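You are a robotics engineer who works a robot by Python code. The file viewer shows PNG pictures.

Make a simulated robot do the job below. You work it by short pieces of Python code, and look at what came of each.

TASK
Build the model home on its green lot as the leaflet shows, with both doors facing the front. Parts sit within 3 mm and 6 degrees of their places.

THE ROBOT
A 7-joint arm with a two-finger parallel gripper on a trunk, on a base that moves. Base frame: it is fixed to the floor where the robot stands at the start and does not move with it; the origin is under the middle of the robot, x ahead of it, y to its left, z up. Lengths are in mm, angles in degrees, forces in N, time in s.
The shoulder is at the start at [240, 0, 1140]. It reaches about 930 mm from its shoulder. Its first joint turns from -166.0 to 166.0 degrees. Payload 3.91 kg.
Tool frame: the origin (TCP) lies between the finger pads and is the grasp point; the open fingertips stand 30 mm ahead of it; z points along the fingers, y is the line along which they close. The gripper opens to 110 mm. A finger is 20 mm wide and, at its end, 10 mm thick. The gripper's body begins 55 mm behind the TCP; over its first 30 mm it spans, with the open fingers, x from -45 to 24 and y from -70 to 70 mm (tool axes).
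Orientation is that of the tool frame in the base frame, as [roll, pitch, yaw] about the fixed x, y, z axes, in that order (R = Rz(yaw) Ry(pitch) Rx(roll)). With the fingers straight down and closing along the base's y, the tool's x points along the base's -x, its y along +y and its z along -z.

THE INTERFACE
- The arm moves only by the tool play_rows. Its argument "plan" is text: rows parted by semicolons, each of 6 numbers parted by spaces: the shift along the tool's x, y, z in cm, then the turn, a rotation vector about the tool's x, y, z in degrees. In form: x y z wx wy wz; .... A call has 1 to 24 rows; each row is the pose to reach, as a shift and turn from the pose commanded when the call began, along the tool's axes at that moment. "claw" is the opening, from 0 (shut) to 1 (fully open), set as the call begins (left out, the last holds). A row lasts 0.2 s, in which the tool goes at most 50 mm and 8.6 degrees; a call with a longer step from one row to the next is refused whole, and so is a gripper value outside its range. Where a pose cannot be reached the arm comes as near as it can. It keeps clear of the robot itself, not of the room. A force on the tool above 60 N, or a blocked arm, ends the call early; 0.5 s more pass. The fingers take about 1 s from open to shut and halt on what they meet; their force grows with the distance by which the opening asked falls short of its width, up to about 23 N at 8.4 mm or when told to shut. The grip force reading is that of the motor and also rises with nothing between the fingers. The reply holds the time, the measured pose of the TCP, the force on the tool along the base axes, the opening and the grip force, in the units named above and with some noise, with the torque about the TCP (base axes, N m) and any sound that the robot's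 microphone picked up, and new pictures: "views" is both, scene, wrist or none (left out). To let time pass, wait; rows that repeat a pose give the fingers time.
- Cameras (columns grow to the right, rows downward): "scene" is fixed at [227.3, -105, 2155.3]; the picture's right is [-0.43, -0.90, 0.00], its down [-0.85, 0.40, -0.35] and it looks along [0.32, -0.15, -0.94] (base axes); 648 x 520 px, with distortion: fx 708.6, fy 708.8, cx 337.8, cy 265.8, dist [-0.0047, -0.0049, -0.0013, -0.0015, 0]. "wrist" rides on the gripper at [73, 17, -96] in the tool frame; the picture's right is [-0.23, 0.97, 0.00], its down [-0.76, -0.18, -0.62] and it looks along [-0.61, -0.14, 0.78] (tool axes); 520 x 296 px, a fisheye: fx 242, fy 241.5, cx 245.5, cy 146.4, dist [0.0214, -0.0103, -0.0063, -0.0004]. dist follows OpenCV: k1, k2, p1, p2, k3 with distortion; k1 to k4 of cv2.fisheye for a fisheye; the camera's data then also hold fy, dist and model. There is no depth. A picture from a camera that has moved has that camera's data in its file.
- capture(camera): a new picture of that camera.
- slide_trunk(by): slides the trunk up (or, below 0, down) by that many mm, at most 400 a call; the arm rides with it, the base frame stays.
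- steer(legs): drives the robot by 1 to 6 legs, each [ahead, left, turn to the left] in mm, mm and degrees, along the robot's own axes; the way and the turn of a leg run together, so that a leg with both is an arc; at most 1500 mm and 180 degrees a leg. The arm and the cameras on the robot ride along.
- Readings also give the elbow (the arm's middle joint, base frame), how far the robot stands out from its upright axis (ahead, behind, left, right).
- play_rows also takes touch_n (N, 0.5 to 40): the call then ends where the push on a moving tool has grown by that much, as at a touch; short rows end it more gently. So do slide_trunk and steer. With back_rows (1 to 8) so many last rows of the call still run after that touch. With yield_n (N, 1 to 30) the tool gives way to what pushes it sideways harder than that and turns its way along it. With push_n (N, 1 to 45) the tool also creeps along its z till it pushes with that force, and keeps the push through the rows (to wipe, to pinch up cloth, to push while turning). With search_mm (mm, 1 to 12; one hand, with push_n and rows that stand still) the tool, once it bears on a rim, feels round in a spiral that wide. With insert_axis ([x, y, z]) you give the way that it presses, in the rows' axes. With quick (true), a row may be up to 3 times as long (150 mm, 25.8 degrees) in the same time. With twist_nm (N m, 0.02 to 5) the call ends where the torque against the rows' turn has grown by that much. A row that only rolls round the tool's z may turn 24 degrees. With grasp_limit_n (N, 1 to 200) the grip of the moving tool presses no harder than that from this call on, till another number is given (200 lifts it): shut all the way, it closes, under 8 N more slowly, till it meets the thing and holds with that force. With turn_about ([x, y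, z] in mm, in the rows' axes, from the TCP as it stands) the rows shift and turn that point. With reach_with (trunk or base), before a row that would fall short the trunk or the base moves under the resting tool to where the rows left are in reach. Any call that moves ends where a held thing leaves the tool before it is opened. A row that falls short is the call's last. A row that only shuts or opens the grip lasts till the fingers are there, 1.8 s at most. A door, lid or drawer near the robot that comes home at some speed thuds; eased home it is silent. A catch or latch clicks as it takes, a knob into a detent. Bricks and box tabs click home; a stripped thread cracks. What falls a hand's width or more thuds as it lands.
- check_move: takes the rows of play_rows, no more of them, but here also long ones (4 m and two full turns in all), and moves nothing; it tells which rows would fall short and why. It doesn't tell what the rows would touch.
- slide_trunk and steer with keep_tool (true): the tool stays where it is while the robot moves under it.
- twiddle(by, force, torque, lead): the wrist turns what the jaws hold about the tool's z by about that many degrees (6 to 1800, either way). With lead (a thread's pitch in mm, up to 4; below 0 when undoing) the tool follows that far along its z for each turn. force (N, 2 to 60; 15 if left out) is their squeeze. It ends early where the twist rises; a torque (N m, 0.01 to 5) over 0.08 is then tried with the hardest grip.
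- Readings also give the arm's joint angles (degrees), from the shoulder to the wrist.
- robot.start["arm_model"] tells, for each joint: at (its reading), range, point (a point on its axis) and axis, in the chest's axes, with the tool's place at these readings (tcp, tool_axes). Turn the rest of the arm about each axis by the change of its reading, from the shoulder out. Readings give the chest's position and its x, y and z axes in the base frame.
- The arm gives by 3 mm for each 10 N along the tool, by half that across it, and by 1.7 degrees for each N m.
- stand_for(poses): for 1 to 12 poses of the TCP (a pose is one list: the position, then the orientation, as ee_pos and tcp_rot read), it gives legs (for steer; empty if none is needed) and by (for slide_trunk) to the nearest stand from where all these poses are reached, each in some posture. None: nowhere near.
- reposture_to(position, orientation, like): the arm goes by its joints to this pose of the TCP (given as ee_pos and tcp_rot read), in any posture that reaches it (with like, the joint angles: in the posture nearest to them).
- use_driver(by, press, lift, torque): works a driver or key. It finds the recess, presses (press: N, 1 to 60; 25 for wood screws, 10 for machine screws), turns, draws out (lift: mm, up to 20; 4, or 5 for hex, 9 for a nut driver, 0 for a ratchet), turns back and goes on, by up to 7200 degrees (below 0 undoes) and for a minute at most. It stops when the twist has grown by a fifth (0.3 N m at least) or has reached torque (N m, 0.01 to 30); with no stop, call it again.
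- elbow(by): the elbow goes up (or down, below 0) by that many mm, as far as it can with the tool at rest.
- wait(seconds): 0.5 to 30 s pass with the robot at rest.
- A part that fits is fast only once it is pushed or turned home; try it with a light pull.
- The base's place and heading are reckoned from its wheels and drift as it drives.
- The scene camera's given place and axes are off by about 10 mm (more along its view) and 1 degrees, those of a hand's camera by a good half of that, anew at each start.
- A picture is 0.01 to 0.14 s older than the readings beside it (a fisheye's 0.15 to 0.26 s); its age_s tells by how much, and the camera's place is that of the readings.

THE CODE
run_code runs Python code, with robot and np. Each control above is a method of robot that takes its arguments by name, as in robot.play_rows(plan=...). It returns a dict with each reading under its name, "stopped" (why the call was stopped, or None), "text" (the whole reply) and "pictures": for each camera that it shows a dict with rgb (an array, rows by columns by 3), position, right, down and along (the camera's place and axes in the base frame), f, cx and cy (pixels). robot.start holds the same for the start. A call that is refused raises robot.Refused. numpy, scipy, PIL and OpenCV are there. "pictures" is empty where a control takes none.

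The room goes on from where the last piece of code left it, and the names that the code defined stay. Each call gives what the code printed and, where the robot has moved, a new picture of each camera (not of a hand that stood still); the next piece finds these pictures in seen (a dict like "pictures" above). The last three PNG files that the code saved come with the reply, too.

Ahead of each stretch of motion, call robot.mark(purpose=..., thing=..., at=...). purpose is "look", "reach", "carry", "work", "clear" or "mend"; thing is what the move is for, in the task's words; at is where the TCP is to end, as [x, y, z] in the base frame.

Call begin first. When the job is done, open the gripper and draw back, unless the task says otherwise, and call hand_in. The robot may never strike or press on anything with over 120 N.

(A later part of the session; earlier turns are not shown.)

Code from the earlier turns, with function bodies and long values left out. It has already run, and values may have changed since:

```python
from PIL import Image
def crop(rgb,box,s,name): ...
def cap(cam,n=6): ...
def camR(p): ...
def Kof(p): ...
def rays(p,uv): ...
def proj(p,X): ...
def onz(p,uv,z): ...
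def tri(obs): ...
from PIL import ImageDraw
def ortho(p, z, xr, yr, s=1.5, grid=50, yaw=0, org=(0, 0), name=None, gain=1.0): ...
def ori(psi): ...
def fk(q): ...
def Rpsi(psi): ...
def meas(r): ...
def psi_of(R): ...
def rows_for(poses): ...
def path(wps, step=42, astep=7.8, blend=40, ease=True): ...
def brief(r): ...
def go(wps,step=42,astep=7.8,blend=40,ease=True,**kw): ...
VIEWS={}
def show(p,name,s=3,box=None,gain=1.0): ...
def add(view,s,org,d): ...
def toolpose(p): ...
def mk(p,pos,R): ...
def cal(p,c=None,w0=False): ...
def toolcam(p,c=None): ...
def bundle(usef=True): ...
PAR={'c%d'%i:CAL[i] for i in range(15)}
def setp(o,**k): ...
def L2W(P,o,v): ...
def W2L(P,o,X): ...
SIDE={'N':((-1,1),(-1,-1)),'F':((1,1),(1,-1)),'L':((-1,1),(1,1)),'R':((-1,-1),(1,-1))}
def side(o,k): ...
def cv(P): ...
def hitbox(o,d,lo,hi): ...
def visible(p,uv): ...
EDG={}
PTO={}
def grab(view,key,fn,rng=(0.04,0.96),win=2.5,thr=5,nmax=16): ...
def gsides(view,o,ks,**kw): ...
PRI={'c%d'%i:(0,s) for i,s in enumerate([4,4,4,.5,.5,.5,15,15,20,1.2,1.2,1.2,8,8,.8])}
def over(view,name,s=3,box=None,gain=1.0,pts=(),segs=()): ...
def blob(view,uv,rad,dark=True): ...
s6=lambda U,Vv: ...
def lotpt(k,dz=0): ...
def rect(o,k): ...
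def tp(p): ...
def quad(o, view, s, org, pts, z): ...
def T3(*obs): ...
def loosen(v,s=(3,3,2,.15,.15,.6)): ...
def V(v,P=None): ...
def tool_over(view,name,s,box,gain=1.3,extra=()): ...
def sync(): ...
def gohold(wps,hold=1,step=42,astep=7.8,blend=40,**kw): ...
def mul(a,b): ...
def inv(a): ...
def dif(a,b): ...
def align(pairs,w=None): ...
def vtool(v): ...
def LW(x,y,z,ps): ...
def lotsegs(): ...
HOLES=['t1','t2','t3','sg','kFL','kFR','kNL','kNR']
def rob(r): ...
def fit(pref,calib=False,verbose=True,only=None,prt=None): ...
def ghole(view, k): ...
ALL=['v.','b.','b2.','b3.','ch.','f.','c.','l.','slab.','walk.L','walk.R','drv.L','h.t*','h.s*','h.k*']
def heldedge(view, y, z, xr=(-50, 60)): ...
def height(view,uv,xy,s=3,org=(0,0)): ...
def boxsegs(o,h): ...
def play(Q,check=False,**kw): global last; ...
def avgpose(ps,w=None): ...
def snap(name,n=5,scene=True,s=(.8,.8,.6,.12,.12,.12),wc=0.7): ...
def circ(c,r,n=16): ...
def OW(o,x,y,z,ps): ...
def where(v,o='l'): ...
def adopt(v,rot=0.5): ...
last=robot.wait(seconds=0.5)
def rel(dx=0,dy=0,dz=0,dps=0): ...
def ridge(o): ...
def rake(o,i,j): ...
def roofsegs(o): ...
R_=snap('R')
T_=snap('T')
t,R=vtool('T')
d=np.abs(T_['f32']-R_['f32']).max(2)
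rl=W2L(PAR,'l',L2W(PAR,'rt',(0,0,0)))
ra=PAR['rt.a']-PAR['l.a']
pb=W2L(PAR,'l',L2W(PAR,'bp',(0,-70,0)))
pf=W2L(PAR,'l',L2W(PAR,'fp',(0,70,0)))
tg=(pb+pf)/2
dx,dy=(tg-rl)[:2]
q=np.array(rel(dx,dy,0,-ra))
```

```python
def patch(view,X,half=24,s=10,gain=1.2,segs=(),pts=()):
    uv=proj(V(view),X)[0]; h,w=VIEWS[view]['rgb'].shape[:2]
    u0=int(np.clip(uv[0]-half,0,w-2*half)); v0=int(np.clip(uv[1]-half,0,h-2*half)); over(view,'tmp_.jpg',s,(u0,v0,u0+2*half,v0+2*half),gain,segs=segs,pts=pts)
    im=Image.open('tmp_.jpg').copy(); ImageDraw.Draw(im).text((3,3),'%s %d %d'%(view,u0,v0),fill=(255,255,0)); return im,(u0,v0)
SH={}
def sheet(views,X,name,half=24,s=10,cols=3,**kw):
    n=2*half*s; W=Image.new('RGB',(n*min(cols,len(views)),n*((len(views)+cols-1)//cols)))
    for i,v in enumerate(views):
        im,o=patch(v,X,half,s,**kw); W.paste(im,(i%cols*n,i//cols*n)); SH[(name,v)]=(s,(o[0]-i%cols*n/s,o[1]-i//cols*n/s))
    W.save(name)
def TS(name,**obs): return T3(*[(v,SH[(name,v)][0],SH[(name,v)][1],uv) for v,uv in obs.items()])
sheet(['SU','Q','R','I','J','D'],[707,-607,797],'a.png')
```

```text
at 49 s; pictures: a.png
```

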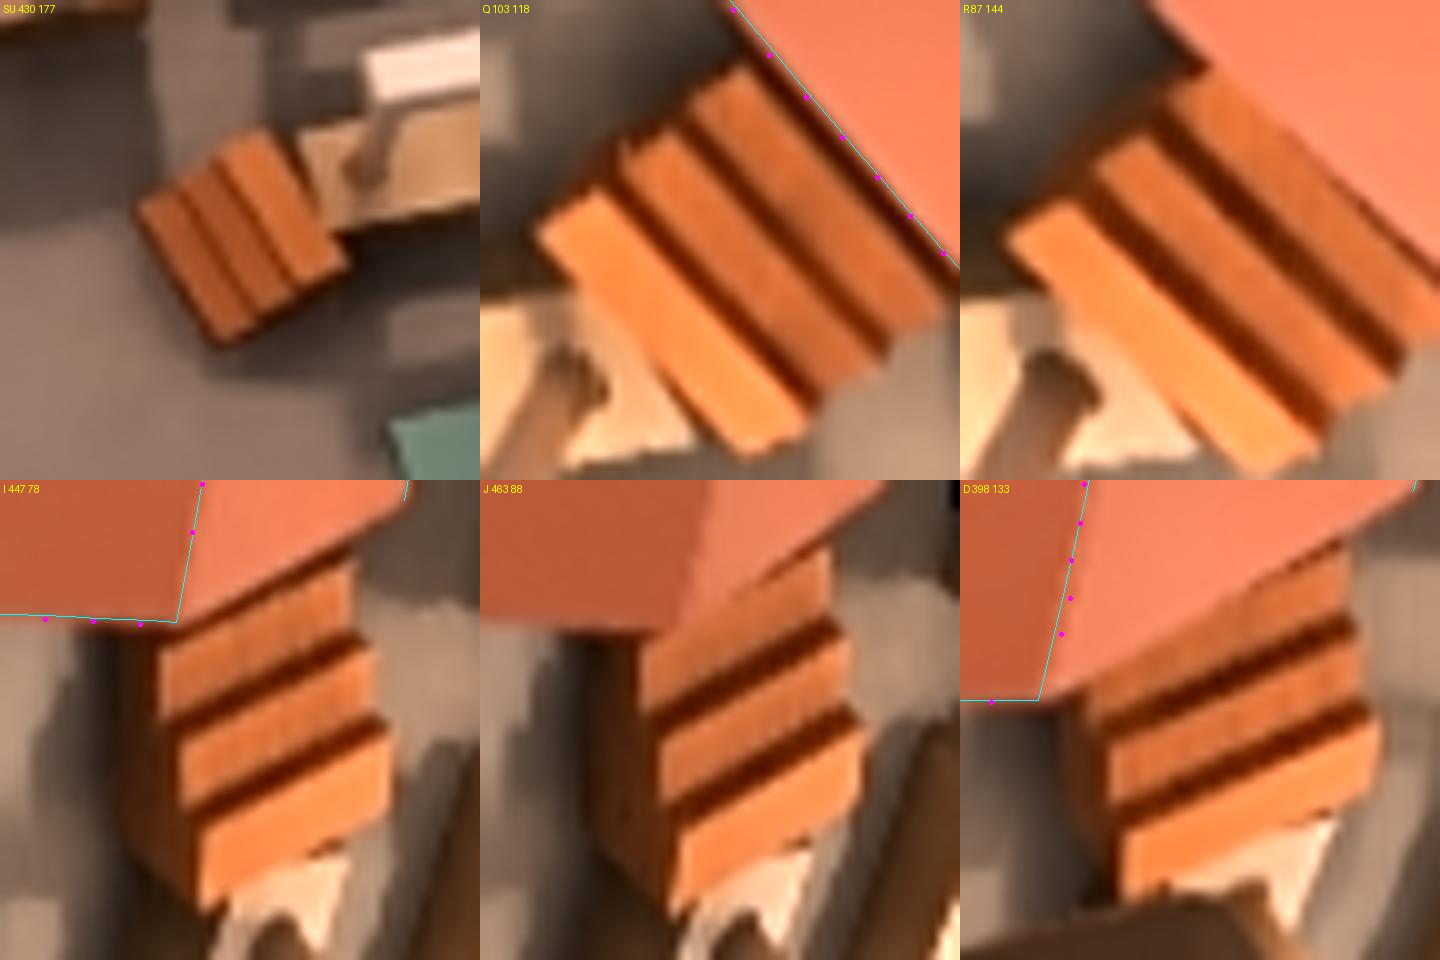

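```python
for nm,ob in dict(topNB=dict(SU=(350,265),Q=(533,233),R=(1003,238),I=(200,915),J=(670,917)),topNF=dict(Q=(600,187),R=(1070,197),I=(202,830),J=(682,835),D=(1120,835)),topFF=dict(Q=(813,415),R=(1322,440),I=(393,732),J=(866,725),D=(1382,720)),topFB=dict(SU=(262,127),Q=(745,462),I=(390,805),J=(857,795)),lowNF=dict(SU=(220,347),Q=(745,65),I=(162,650)),lowFF=dict(SU=(135,208),Q=(947,305),I=(354,562),J=(830,547)),midNF=dict(Q=(675,128),R=(1148,133),I=(182,742),J=(660,745))).items():
    X,e=TS('a.png',**ob); print(nm,X,np.abs(e).max())
sheet(['SU','Q','R','I','J','A'],[700,-665,830],'b.png',half=40,s=6,gain=1.0)
```

```text
topNB [ 691.54 -621.22  804.7 ] 1.0
topNF [ 691.51 -609.77  804.  ] 1.1
topFF [ 727.29 -609.16  804.17] 0.8
topFB [ 727.68 -620.    805.  ] 0.5
lowNF [ 689.73 -589.7   796.07] 0.3
lowFF [ 725.62 -589.94  795.83] 0.4
midNF [ 692.27 -601.77  797.93] 0.8
at 49 s; pictures: b.png
```

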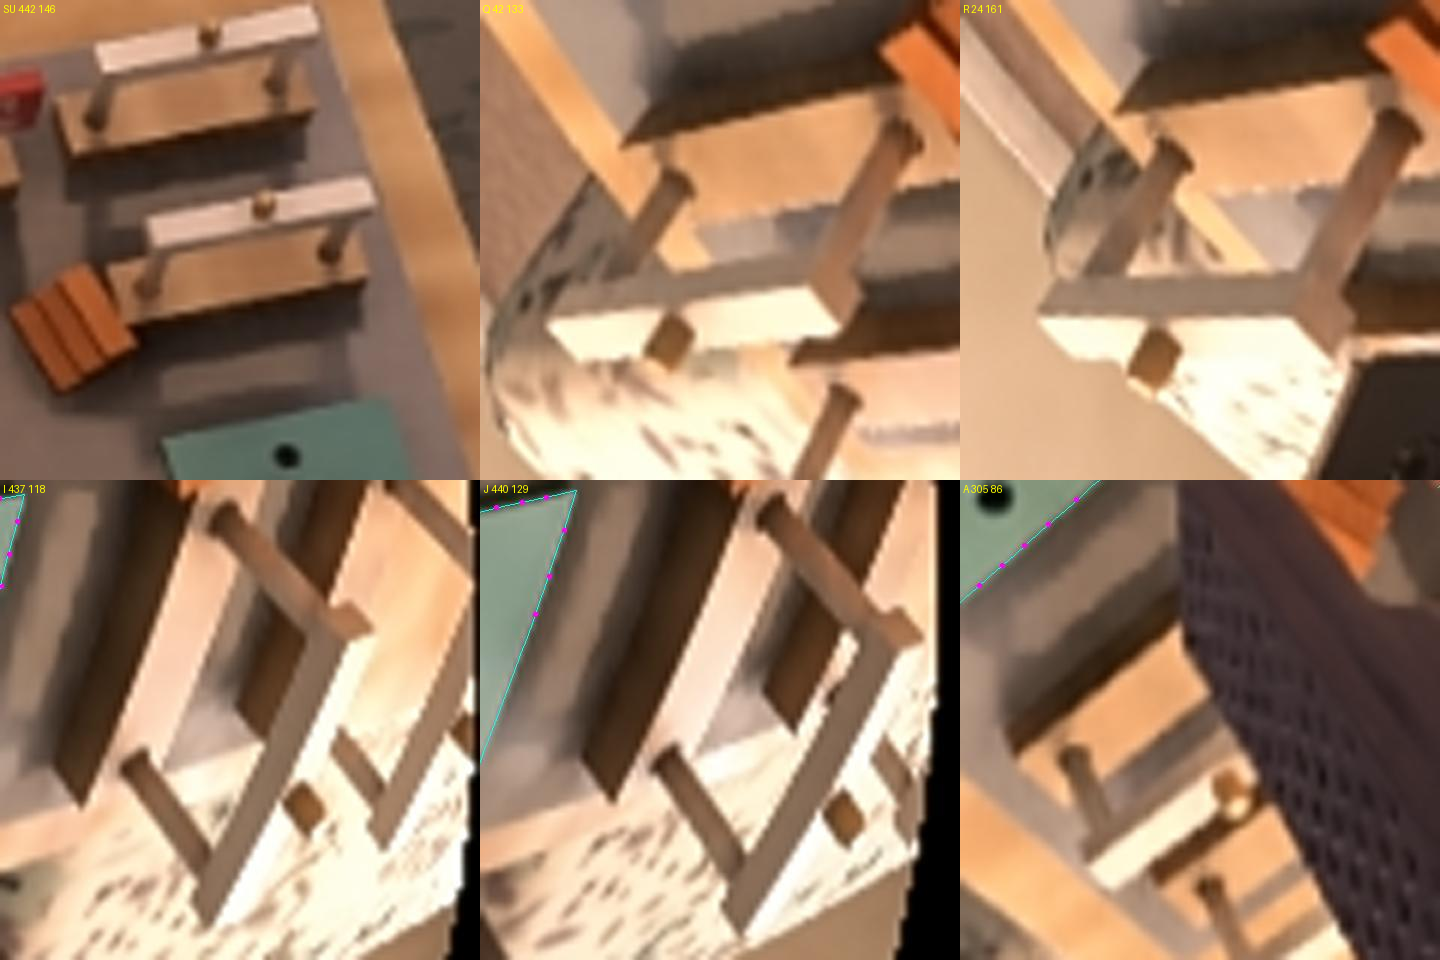

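```python
K1={}
for nm,ob in dict(NL=dict(SU=(155,247),Q=(810,286),R=(1293,317),I=(350,640),J=(900,650)),FL=dict(SU=(147,218),Q=(842,327),I=(373,630),J=(922,640)),NR=dict(SU=(378,205),Q=(545,320),R=(1040,318),I=(210,925),J=(745,935),A=(1085,865)),FR=dict(SU=(368,177),Q=(578,362),A=(1110,890)),legL=dict(SU=(146,290),Q=(902,137),I=(222,518),J=(768,512)),legR=dict(SU=(329,253),Q=(677,187),I=(135,763),J=(667,760),A=(1075,758)),leg2L=dict(SU=(95,118),Q=(845,398)),leg2R=dict(SU=(277,82),A=(1210,885)),pegtop=dict(Q=(663,362),I=(317,832),J=(857,840),A=(1237,805))).items():
    X,e=TS('b.png',**ob); K1[nm]=X; print(nm,X,np.abs(e).max())
s_,o_=SH[('b.png','SU')]; zt=np.mean([K1[k][2] for k in('NL','FL','NR','FR')])
quad('k1','SU',s_,o_,[(155,247),(378,205),(368,177),(147,218)],zt); quad('k2','SU',s_,o_,[(103,74),(320,33),(310,6),(95,45)],zt)
setp('s',x=708.8,y=-605,a=-89,z=804.5,L=36,W=30,H=4.3)
def tread(o,i,k):
    # i=0 top .. 2 lowest; local +x is the way up
    def f(P):
        W,L_=P[o+'.W'],P[o+'.L']; x1=W/2-i*W/3; x0=x1-W/3
        return [L2W(P,o,(x1 if a>0 else x0,b*L_/2,-i*P[o+'.H'])) for a,b in SIDE[k]]
    return f
def stepsegs(o): return [tread(o,i,k)(PAR) for i in range(3) for k in 'NFLR']
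def gsteps(v,o,win=2):
    for i in range(3):
        for k in 'NLR'+('F' if i==0 else ''): grab(v,'st%d%s'%(i,k),tread(o,i,k),rng=(.1,.9),win=win)
for it in range(2):
    for v in ('Q','I'): gsteps(v,'s',1.5)
    for k in ((0,'F'),(2,'N'),(0,'L'),(0,'R'),(1,'L'),(1,'R'),(2,'L'),(2,'R')): grab('SU','st%d%s'%k,tread('s',*k),win=1.2)
    fit(['s.'],verbose=it==1)
sheet(['SU','Q','I'],[707,-607,797],'a.png',segs=stepsegs('s'))
for k in K1: print(k,W2L(PAR,'s',K1[k]))
print(W2L(PAR,'s',np.array(side('k2','L')(PAR))))
```

```text
NL [ 706.62 -629.2   847.14] 0.9
FL [ 716.96 -632.91  846.31] 0.5
NR [ 687.8  -706.75  846.56] 0.9
FR [ 697.76 -709.51  847.43] 0.4
legL [ 709.61 -635.85  801.8 ] 0.3
legR [ 693.76 -701.67  802.46] 0.3
leg2L [ 738.05 -630.7   861.04] 11.1
leg2R [ 763.81 -720.31  799.12] 0.3
pegtop [ 701.65 -669.11  857.11] 1.1
k1 [702.1, -669.5, 846.9, -14.1, 80.3, 11.4]
k2 [770.2, -685.9, 846.9, -14.0, 79.4, 11.6]
s.x=709.29(0.16), s.y=-605.69(0.24), s.a=-88.46(0.56), s.z=803.84(0.32), s.L=36.12(0.18), s.W=30.58(0.43), s.H=4.40(0.22)
bad: {('Q', 'st0N'): 0.68} rms 0.33 n 28
NL [23.42 -3.3  43.3 ]
FL [27.41  6.93 42.46]
NR [100.44 -24.2   42.71]
FR [103.47 -14.32  43.59]
legL [30.16 -0.49 -2.04]
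legR [ 95.53 -18.11  -1.38]
leg2L [25.77 28.08 57.2 ]
leg2R [116.04  51.42  -4.73]
pegtop [63.19 -9.34 53.26]
[[42.03 63.83 43.02]
 [45.14 74.98 43.02]]
at 49 s; pictures: a.png
```

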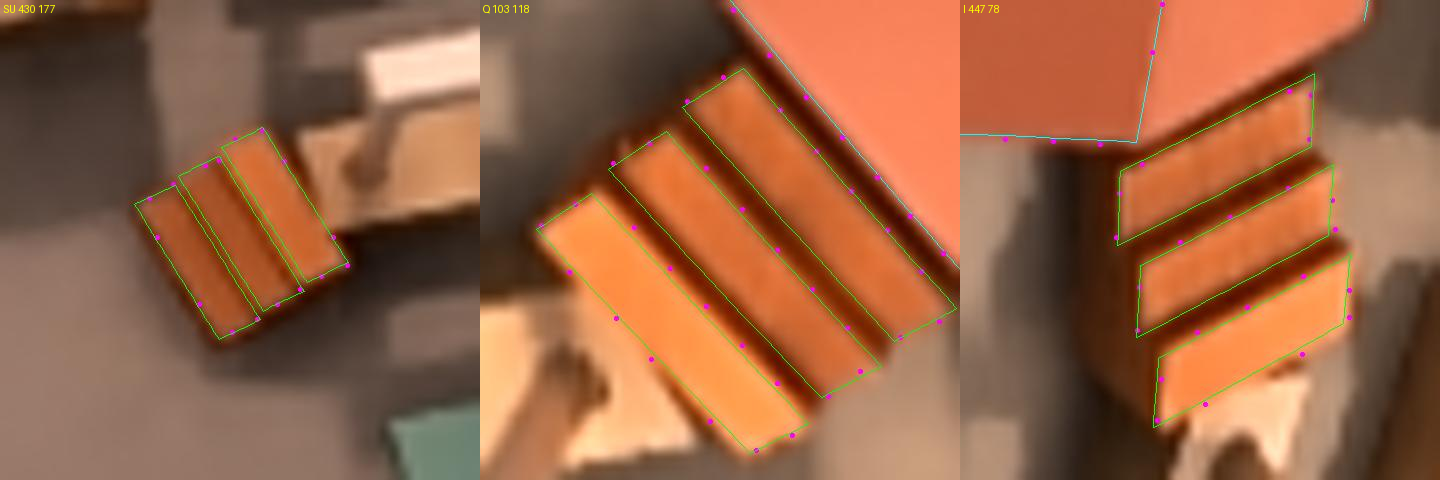

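```python
for v in 'GH':
    for k in 'NR': grab(v,'pk1'+k,rect('pk1',k),rng=(.1,.9),thr=3,win=1.2)
for v in 'MNP':
    for k in 'LR': grab(v,'pk1'+k,rect('pk1',k),rng=(.05,.7),thr=1.5,win=2)
    grab(v,'pk1N',rect('pk1','N'),thr=2,win=2)
for v in 'TU': 
    if v=='U':
        for k in ('kNL','kNR','kFR'): ghole('U',k)
        grab('U','drvL',rect('drv','L'),rng=(.25,.48),thr=3); gsides('U','l','R',rng=(.2,.85))
grab('S1','pk1F',rect('pk1','F'),win=.8,thr=2)
ALL.append('pk1.'); fit(ALL,True,prt=['pk1.','v.U'])
dz=np.array([0,0,-5.]); sg=[rect('pk1',k)(PAR) for k in 'NFLR']
sheet(['G','H','P'],L2W(PAR,'l',(-13,3,0)),'a.png',half=32,s=8,gain=2,segs=[(a+dz,b+dz) for a,b in sg])
sg=[rect('pk2',k)(PAR) for k in 'NFLR']
sheet(['Q','W1','S1'],L2W(PAR,'l',(106,-131,0)),'b.png',half=24,s=10,gain=1.2,segs=sg+[(a+dz,b+dz) for a,b in sg])
where('U')
```

```text
U kNL off [0.63 0.5 ] dia 9.1
U kNR off [0.82 0.68] dia 9.1
U kFR off [0.1  0.99] dia 9.0
pk1.F=2.99(0.25), pk1.N=-29.38(0.20), pk1.L=21.55(0.22), pk1.R=-15.66(0.22), v.U0=-0.37(0.48), v.U1=0.02(0.50), v.U2=0.27(0.51), v.U3=-0.04(0.10), v.U4=0.02(0.11), v.U5=-0.03(0.10)
bad: {('Q', 'rk11'): 0.74, ('Q', 'st0N'): 0.62} rms 0.16 n 244
tcp in l [ 60.8   35.24 114.78] z 916.1 psi 0.18 [-179.87    0.02  165.68] vs cmd [-0.46  0.1   2.13 -0.13  0.02  0.01]
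at 49 s; pictures: a.png, b.png
```

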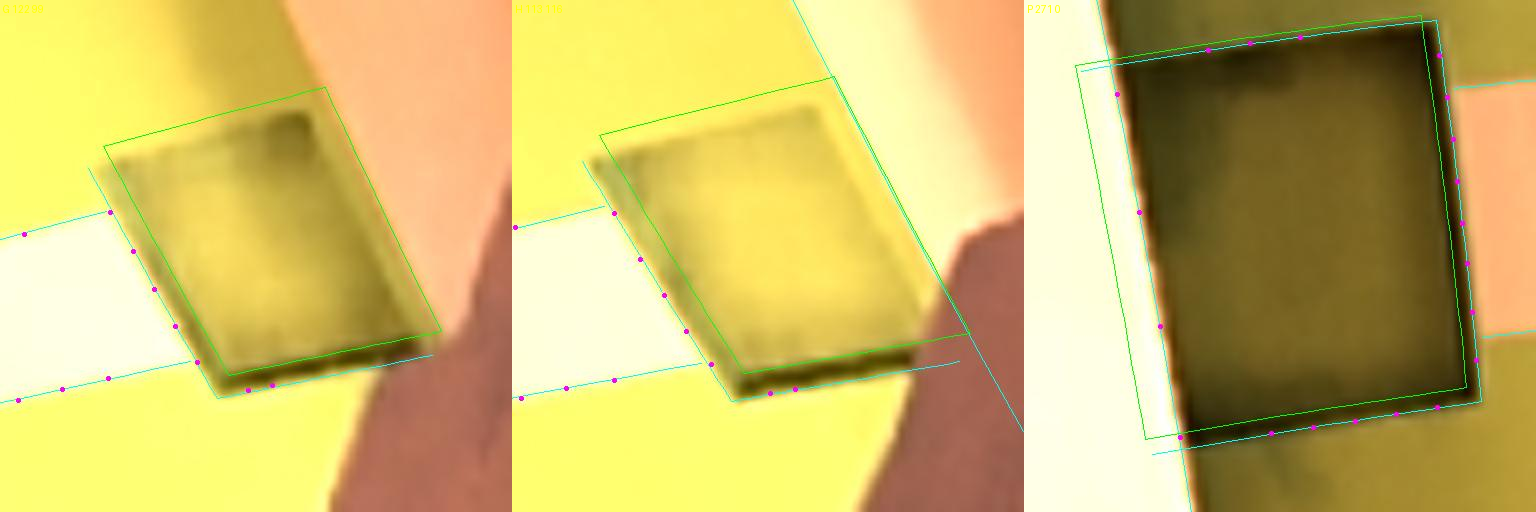

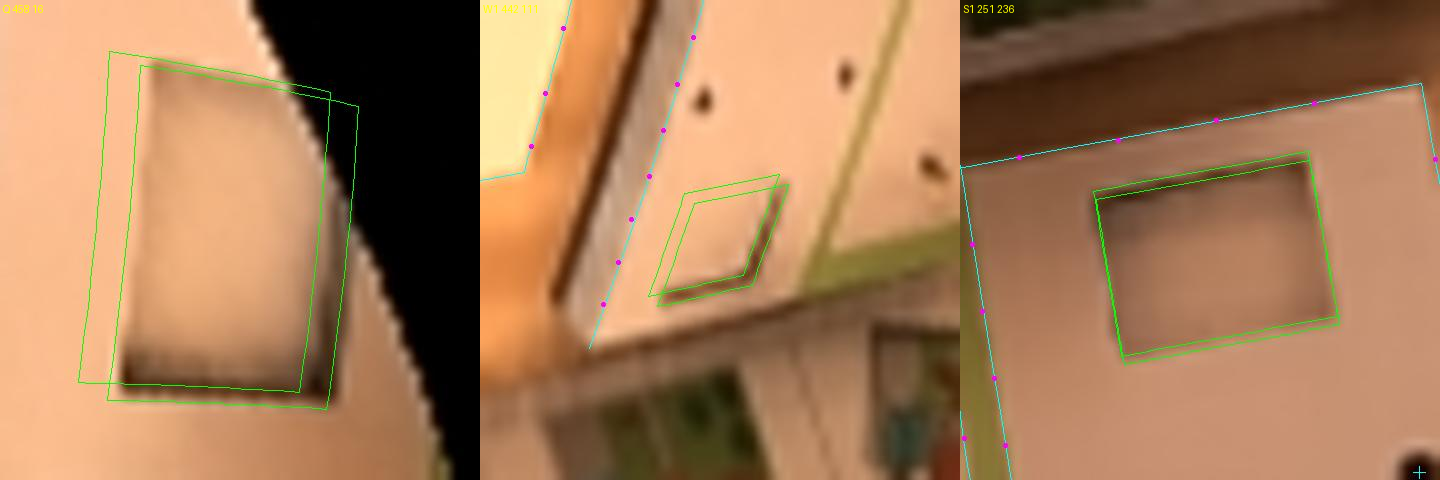

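```python
robot.mark(purpose="clear",thing="house roof",at=list(rel(dz=35)[:3]))
play([rel(dz=2.5)],claw=48/110)
robot.mark(purpose="reach",thing="front steps",at=[PAR['s.x'],PAR['s.y'],825])
wp=[rel(dz=42),OW('s',-35,-15,935,3),OW('s',-1,0,868,0)]
gohold(wp,blend=[20,45])
X_=snap('X')
for it in range(2):
    gsteps('X','s',3-1.5*it); gsides('X','c','NFLR',win=3-it)
    fit(ALL+['s.'],True,it==1,prt=['s.','v.X'])
ALL.append('s.'); where('X','s')
over('X','a.png',segs=boxsegs('k1',10)[:4]+boxsegs('k2',10)[:4]); show(VIEWS['SX'],'b.png',6,(115,235,335,415),1.4)
```

```text
t 49.9 pos [744.6, -32.5, 918.0] psi -14.3 rot [-179.9, 0.0, 165.7] F [0.0, 0.3, 0.1] T [0.01, 0.02, 0.0] w 47.5 gf 0.1 stop None
   cmd [744.59 -31.67 916.5 ] q [-84.3, 83.5, 86.5, 92.4, -83.8, -93.8, -6.3] elbow [399.1, 63.0, 1102.6] chest [149.8, -243.6, 1141.4]
   >> joints allow a turn about the tool's z of: [170.0, -170.0]
t 54.2 pos [709.3, -602.0, 869.4] psi -88.5 rot [179.9, -0.1, 91.5] F [-0.4, -0.1, 0.8] T [0.04, 0.01, 0.0] w 47.5 gf 0.1 stop None
   cmd [ 709.26 -604.69  868.  ] q [-19.9, 82.0, 90.7, 85.9, -82.0, -88.7, 9.4] elbow [608.6, -254.8, 1086.7] chest [150.7, -242.7, 1138.9]
   >> joints allow a turn about the tool's z of: [160.0, -180.0]
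X meas-cmd [ 0.04  2.69  1.4   0.1  -0.1  -0.04] pic-cmd [-1.22 -0.39  1.88 -0.07 -0.06  0.05]
s.x=709.30(0.44), s.y=-605.58(0.49), s.a=-88.61(0.34), s.z=803.68(0.62), s.L=36.16(0.15), s.W=30.47(0.30), s.H=4.37(0.18), v.X0=-0.00(0.44), v.X1=-0.66(0.41), v.X2=0.39(0.42), v.X3=-0.02(0.11), v.X4=0.05(0.10), v.X5=0.04(0.09)
bad: {('Q', 'rk11'): 0.74, ('Q', 'st0F'): 0.61, ('X', 'st0N'): 1.33, ('X', 'st0F'): 0.71} rms 0.18 n 257
tcp in s [-1.1  -0.45 65.93] z 869.6 psi 0.20 [179.99   0.01  91.58] vs cmd [-0.44  0.2   1.61 -0.01 -0.01  0.04]
at 54 s; pictures: scene, wrist, a.png, b.png
```

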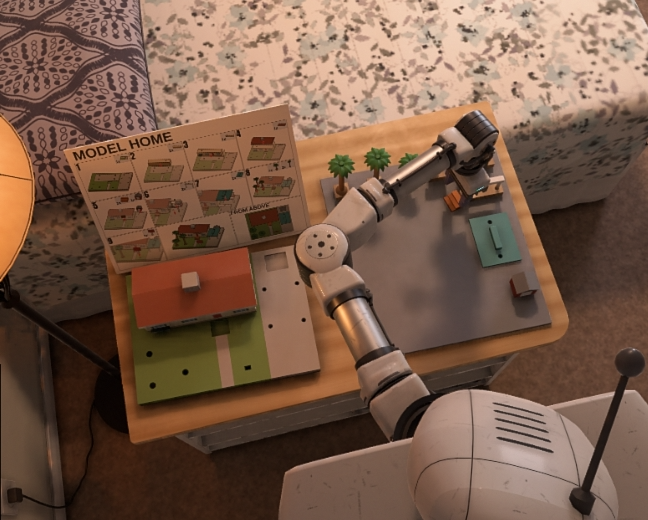

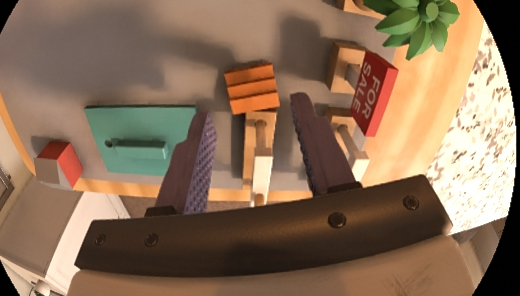

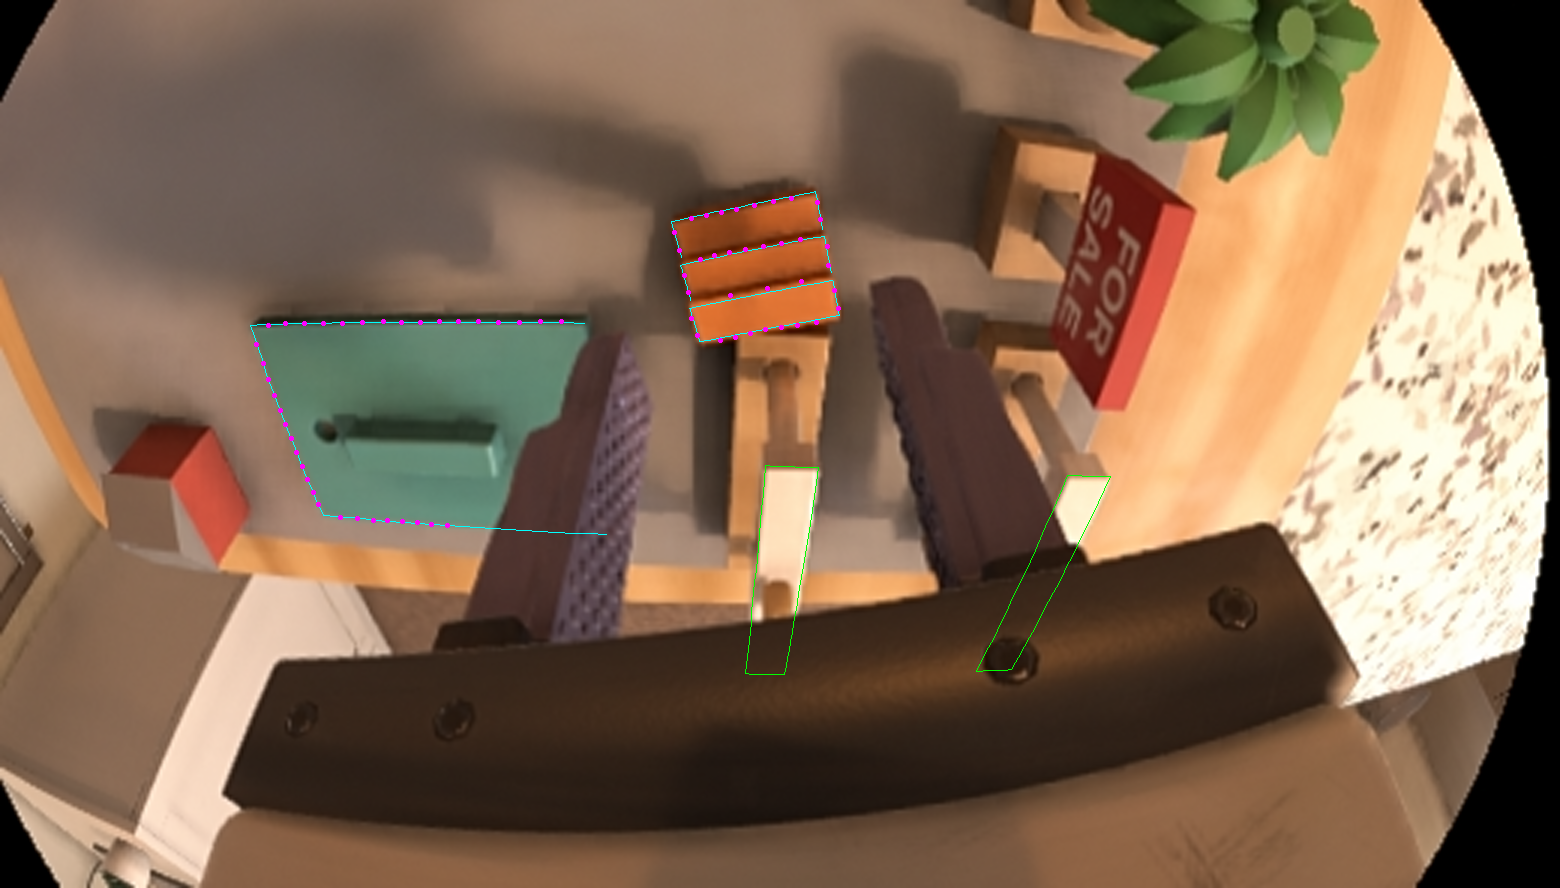

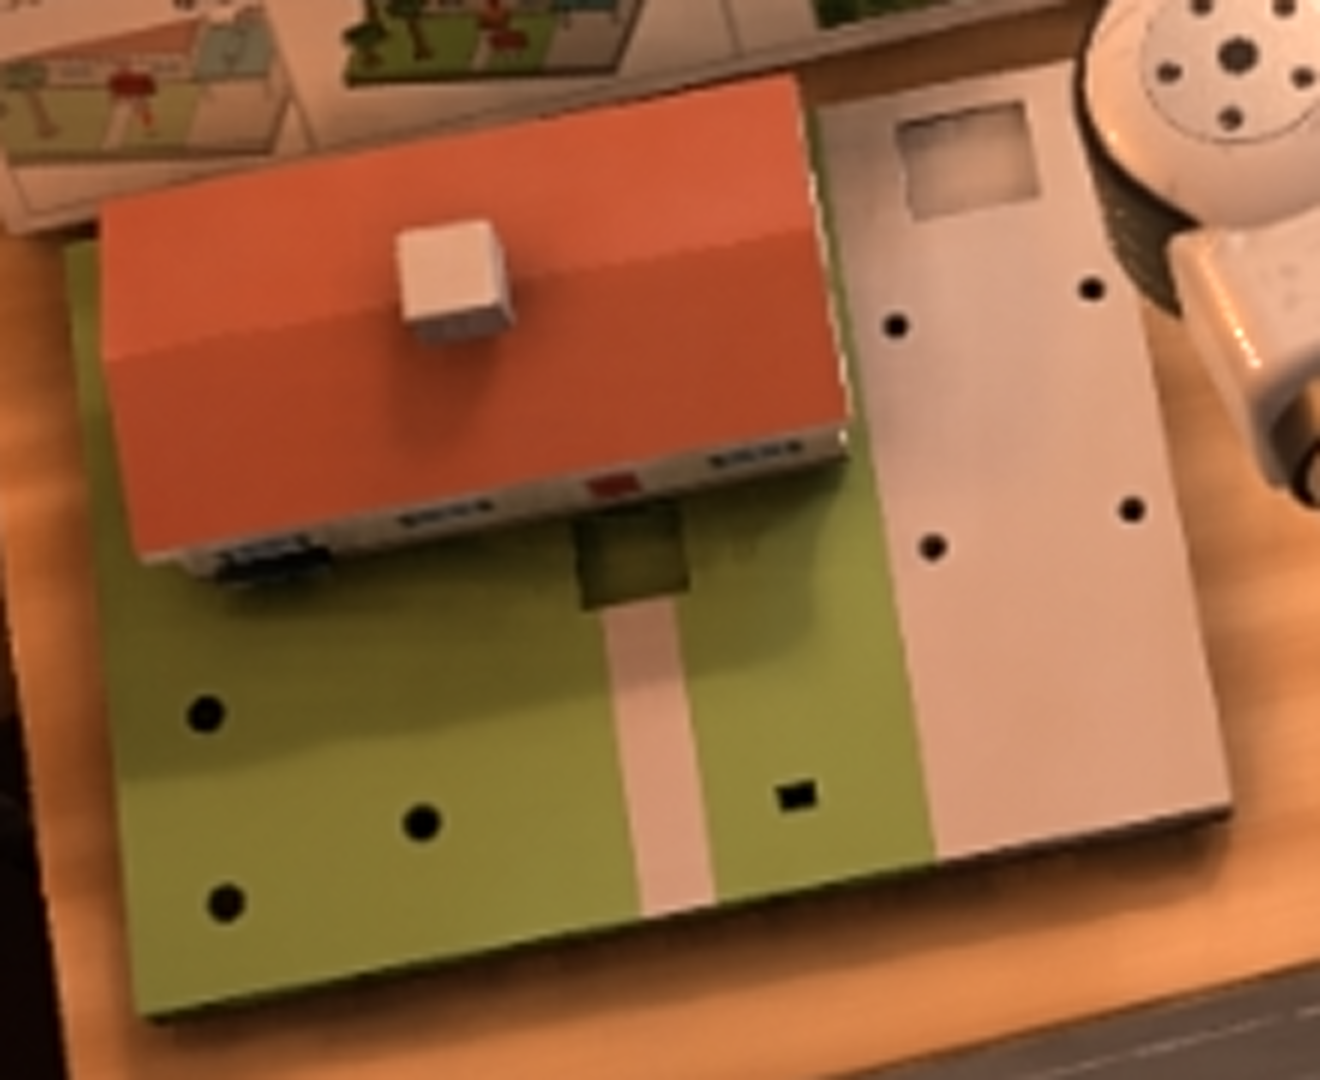

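```python
EDG.pop(('X','st0N'))
adopt('X')
q=OW('s',0,0,824.7,0)
go([q],step=18)
play([q],claw=0)
Y_=snap('Y')
show(Y_,'a.png')
if 34.5<last['gripper_width']<37:
    robot.mark(purpose="carry",thing="front steps",at=list(LW(-13.7,3,836,0)[:3]))
    gohold([OW('s',-8,0,885,0),LW(-45,-110,885,-6),LW(-17,3,856,0)],blend=[22,55])
    Z_=snap('Z')
    over('Z','b.png',segs=lotsegs(),pts=[lotpt(k)(PAR) for k in HOLES])
```

```text
t 55.5 pos [709.0, -606.6, 825.4] psi -88.4 rot [180.0, -0.1, 91.6] F [-0.2, 0.4, -0.1] T [-0.01, 0.03, -0.02] w 47.5 gf 0.0 stop None
   cmd [ 709.3  -605.58  824.7 ] q [-19.2, 79.0, 94.0, 83.8, -79.4, -84.8, 10.1] elbow [603.9, -262.3, 1068.6] chest [151.1, -242.7, 1141.0]
   >> joints allow a turn about the tool's z of: [160.0, -200.0]
t 56.4 pos [709.1, -606.5, 825.4] psi -88.4 rot [179.9, 0.0, 91.6] F [0.3, -0.5, -0.5] T [0.02, 0.0, 0.01] w 35.3 gf 23.2 stop None
   cmd [ 709.3  -605.58  824.7 ] q [-19.2, 79.0, 94.0, 83.8, -79.4, -84.8, 10.1] elbow [603.9, -262.3, 1068.6] chest [151.1, -242.7, 1141.0]
   >> mean force: [-0.15, -0.03, 0.12]
   >> joints allow a turn about the tool's z of: [160.0, -200.0]
Y meas-cmd [-0.2  -0.92  0.7   0.   -0.1   0.21] pic-cmd [-1.19  0.39  1.14 -0.13 -0.08  0.3 ]
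t 60.5 pos [661.4, -43.5, 855.7] psi -14.4 rot [-179.8, -0.2, 165.6] F [0.9, 0.1, -0.7] T [-0.02, 0.03, -0.02] w 35.3 gf 23.5 stop None
   cmd [660.72 -43.28 856.  ] q [-96.4, 81.5, 95.8, 108.9, -80.3, -87.3, -11.6] elbow [323.8, 82.2, 1085.7] chest [151.1, -242.7, 1141.1]
   >> joints allow a turn about the tool's z of: [180.0, -170.0]
Z meas-cmd [ 0.68 -0.22 -0.3  -0.14  0.24  0.1 ] pic-cmd [ 0.46 -0.41 -0.45 -0.18  0.05  0.08]
at 60 s; pictures: scene, wrist, a.png, b.png
```

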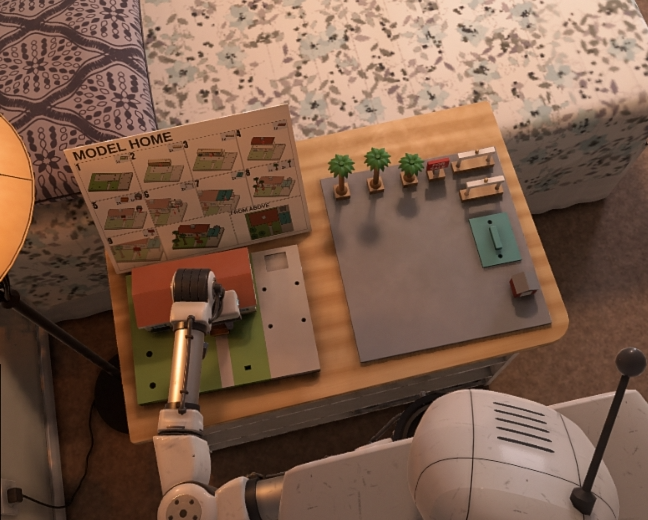

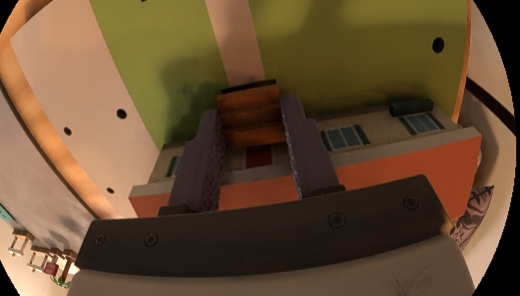

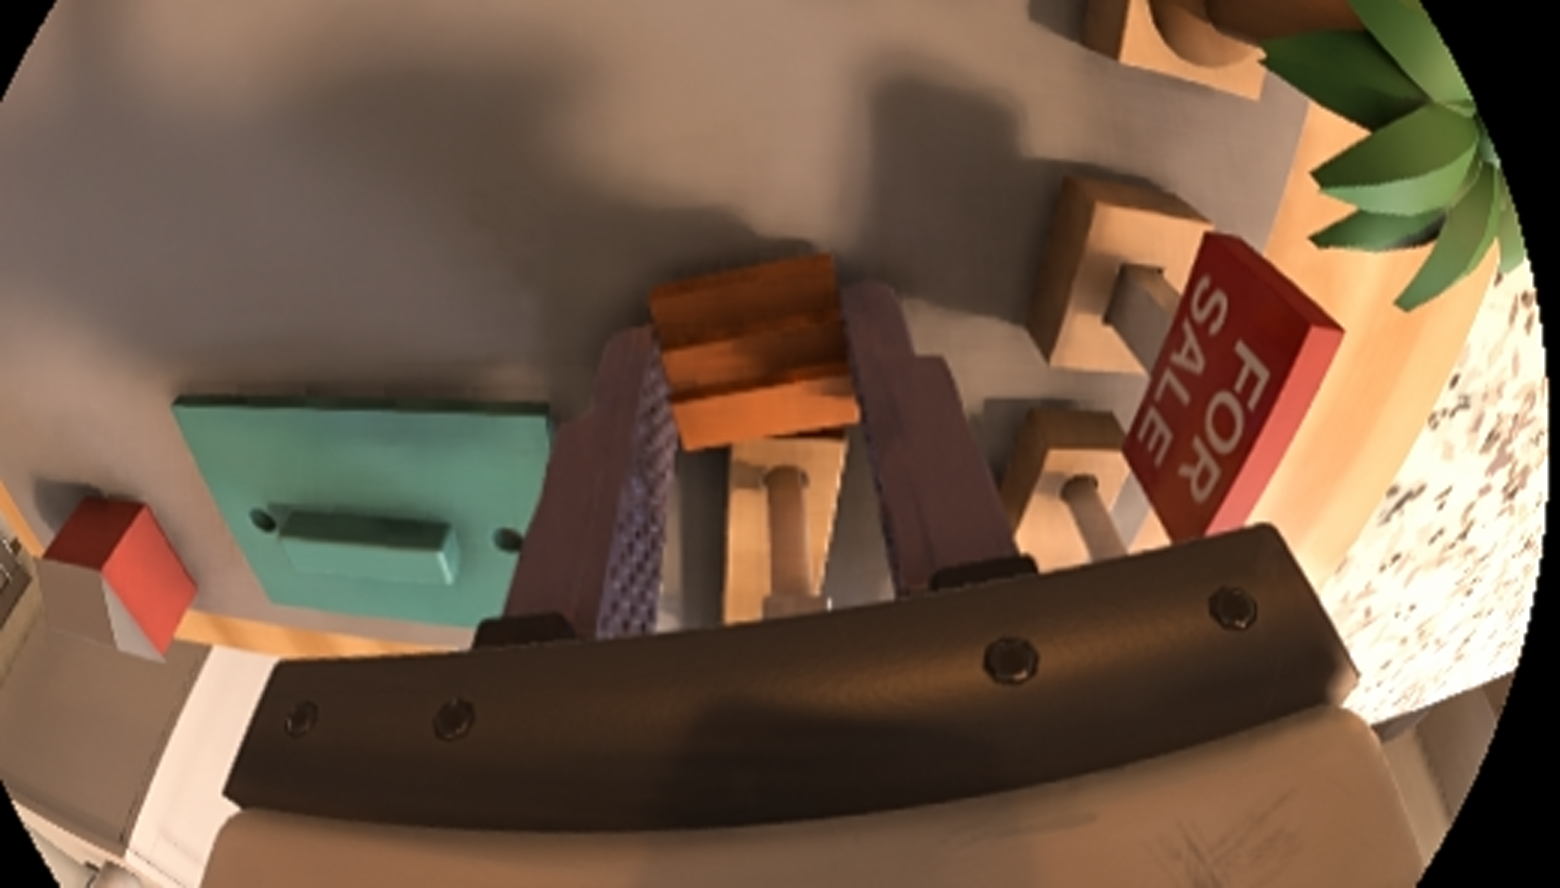

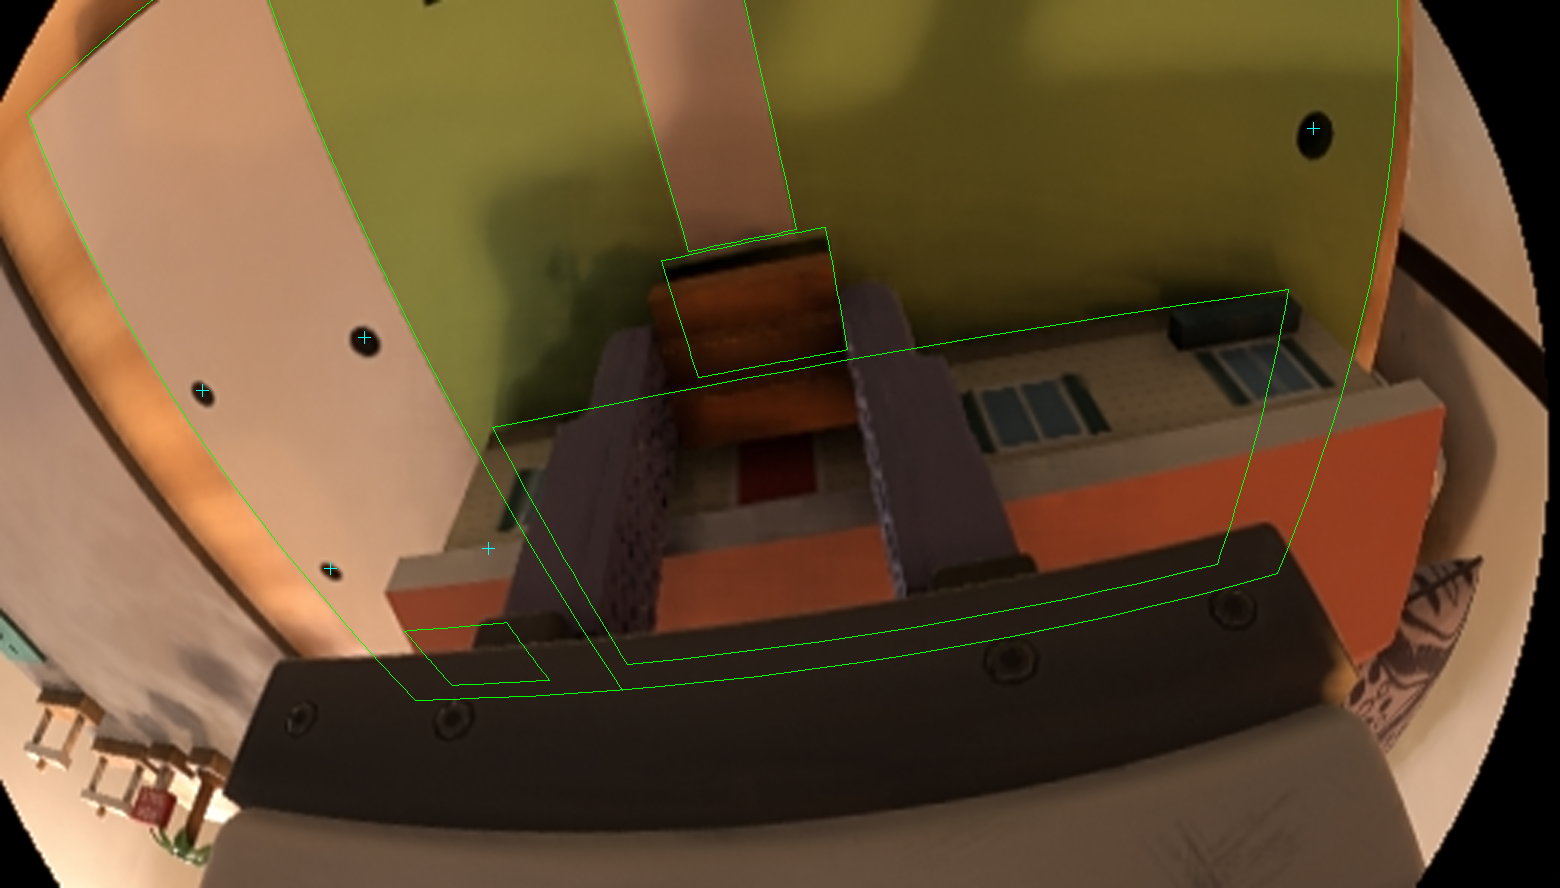

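```python
for it in range(2):
    for k in ('kNL','kNR','kFR','t3'): ghole('Z',k)
    grab('Z','drvL',rect('drv','L'),rng=(.05,.48),thr=3); gsides('Z','l','R',rng=(.05,.8))
    for k in 'LR': grab('Z','walk'+k,rect('walk',k),rng=(.05,.95),thr=3)
    fit(ALL,True,it==1,prt=['v.Z','l.','c0','c1','c2','c3','c4','c5'])
where('Z')
gsides('Y','c','NLR',win=3); fit(['v.Y']); where('Y','s')
setp('sy',**{k:PAR['s.'+k] for k in 'xyazLWH'})
for k in 'zLWH': PRI['sy.'+k]=(PAR['s.'+k],.1)
for it in range(2):
    gsteps('Y','sy',3-it); fit(['sy.'],verbose=it==1)
where('Y','sy')
sheet(['Y'],L2W(PAR,'sy',(0,0,-4)),'a.png',half=50,s=8,gain=1.5,segs=stepsegs('sy'))
tz=vtool('Z'); ty=vtool('Y'); Tm=mul(tz,inv(ty)); mv=lambda X:Tm[0]+Tm[1].apply(X)
sheet(['Z'],mv(L2W(PAR,'sy',(0,0,-4))),'b.png',half=50,s=8,gain=2.5,segs=[(mv(a),mv(b)) for a,b in stepsegs('sy')]+[rect('pk1','N')(PAR)])
```

```text
Z kNL off [ 1.25 -0.66] dia 9.2
Z kNR off [ 1.15 -0.96] dia 9.2
Z kFR off [ 1.33 -0.88] dia 9.0
Z t3 off [1.77 0.65] dia 12.8
Z kNL off [0.   0.03] dia 9.2
Z kNR off [ 0.01 -0.05] dia 9.2
Z kFR off [-0.06  0.08] dia 9.0
Z t3 off [0.11 0.13] dia 12.8
l.x=676.51(0.29), l.y=-50.52(0.29), l.a=-14.51(0.07), l.z=801.45(0.40), l.L=360.55(0.44), l.W=270.48(0.38), v.Z0=-0.85(0.34), v.Z1=0.47(0.31), v.Z2=-0.60(0.28), v.Z3=-0.04(0.08), v.Z4=0.02(0.10), v.Z5=0.05(0.07), c0=1.21(0.24), c1=-2.42(0.22), c2=1.57(0.34), c3=0.56(0.04), c4=0.03(0.06), c5=-0.06(0.06), c10=-0.40(0.12), c11=0.01(0.06), c12=-2.27(0.78), c13=-1.99(0.99), c14=-0.01(0.09)
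bad: {('Q', 'rk11'): 0.74, ('Q', 'st0N'): 0.67, ('X', 'st1N'): 0.72} rms 0.17 n 264
tcp in l [-17.58   3.18  53.67] z 855.1 psi 0.14 [-179.82   -0.08  165.63] vs cmd [-0.43  0.24 -0.87 -0.16  0.12  0.12]
v.Y0=0.00(0.57), v.Y1=-0.00(0.31), v.Y2=-0.00(0.39), v.Y3=0.00(0.11), v.Y4=-0.00(0.10), v.Y5=-0.00(0.10)
bad: {('Y', 'cN'): 0.85} rms 0.56 n 3
tcp in s [ 0.15 -0.52 21.55] z 825.4 psi 0.28 [179.93   0.05  91.58] vs cmd [-0.51 -0.19  0.68 -0.05 -0.07  0.19]
sy.x=709.28(0.19), sy.y=-605.43(0.13), sy.a=-87.08(0.69), sy.z=803.84(0.10), sy.L=36.17(0.09), sy.W=30.54(0.10), sy.H=4.39(0.09)
bad: {('Y', 'st0N'): 1.25, ('Y', 'st0F'): 1.27} rms 0.97 n 6
tcp in sy [ 0.32 -0.51 21.54] z 825.4 psi -1.34 [179.93   0.05  91.58] vs cmd [-0.51 -0.19  0.68 -0.05 -0.07  0.19]
at 60 s; pictures: a.png, b.png
```

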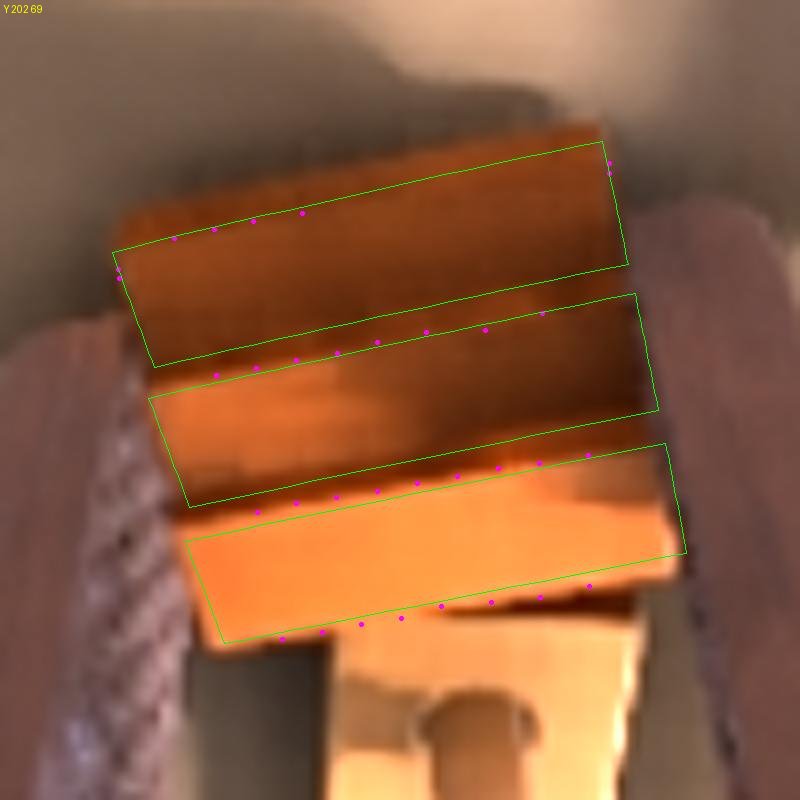

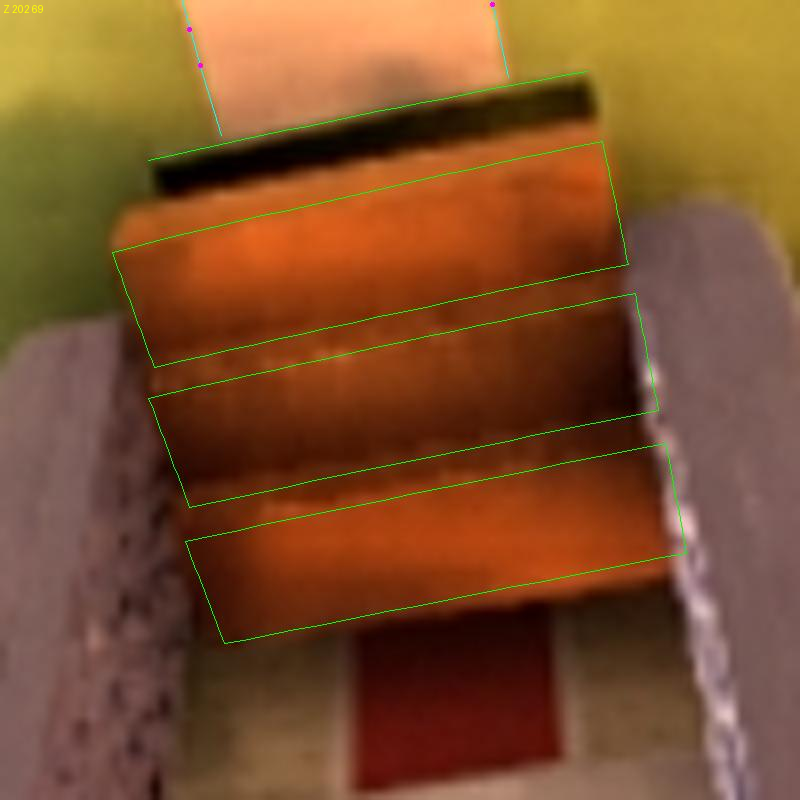

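```python
for k in list(EDG):
    if k[0]=='Y': EDG.pop(k)
adopt('Z')
r=play([LW(-15,3.1,851,0),LW(-13.7,3.1,846,0)]+[LW(-13.7,3.1,z,0) for z in (842,839,836,833.5)],touch_n=4)
Z2=snap('Z2')
over('Z2','a.png',gain=1.8,segs=lotsegs(),pts=[lotpt(k)(PAR) for k in HOLES])
```

```text
t 62.5 pos [665.4, -45.0, 836.9] psi -14.4 rot [-179.8, -0.2, 165.6] F [-0.1, -0.9, 1.7] T [0.0, 0.04, 0.03] w 35.3 gf 23.2 stop stopped in row 6: the force on the tool changed by as much as was asked; the commanded pose now lies on the row's line, as far along as the tool got
   cmd [664.03 -44.09 836.26] q [-95.7, 79.9, 97.3, 107.5, -78.4, -86.2, -11.3] elbow [323.8, 79.4, 1071.3] chest [151.1, -242.8, 1141.0]
   >> joints allow a turn about the tool's z of: [180.0, -170.0]
   >> stopped in row 6: the force on the tool changed by as much as was asked; the commanded pose now lies on the row's line, as far along as the tool got
Z2 meas-cmd [ 1.37 -0.91  0.64 -0.14  0.24  0.11] pic-cmd [ 0.92  0.33 -0.64 -0.16  0.07  0.1 ]
at 62 s; pictures: scene, wrist, a.png
```

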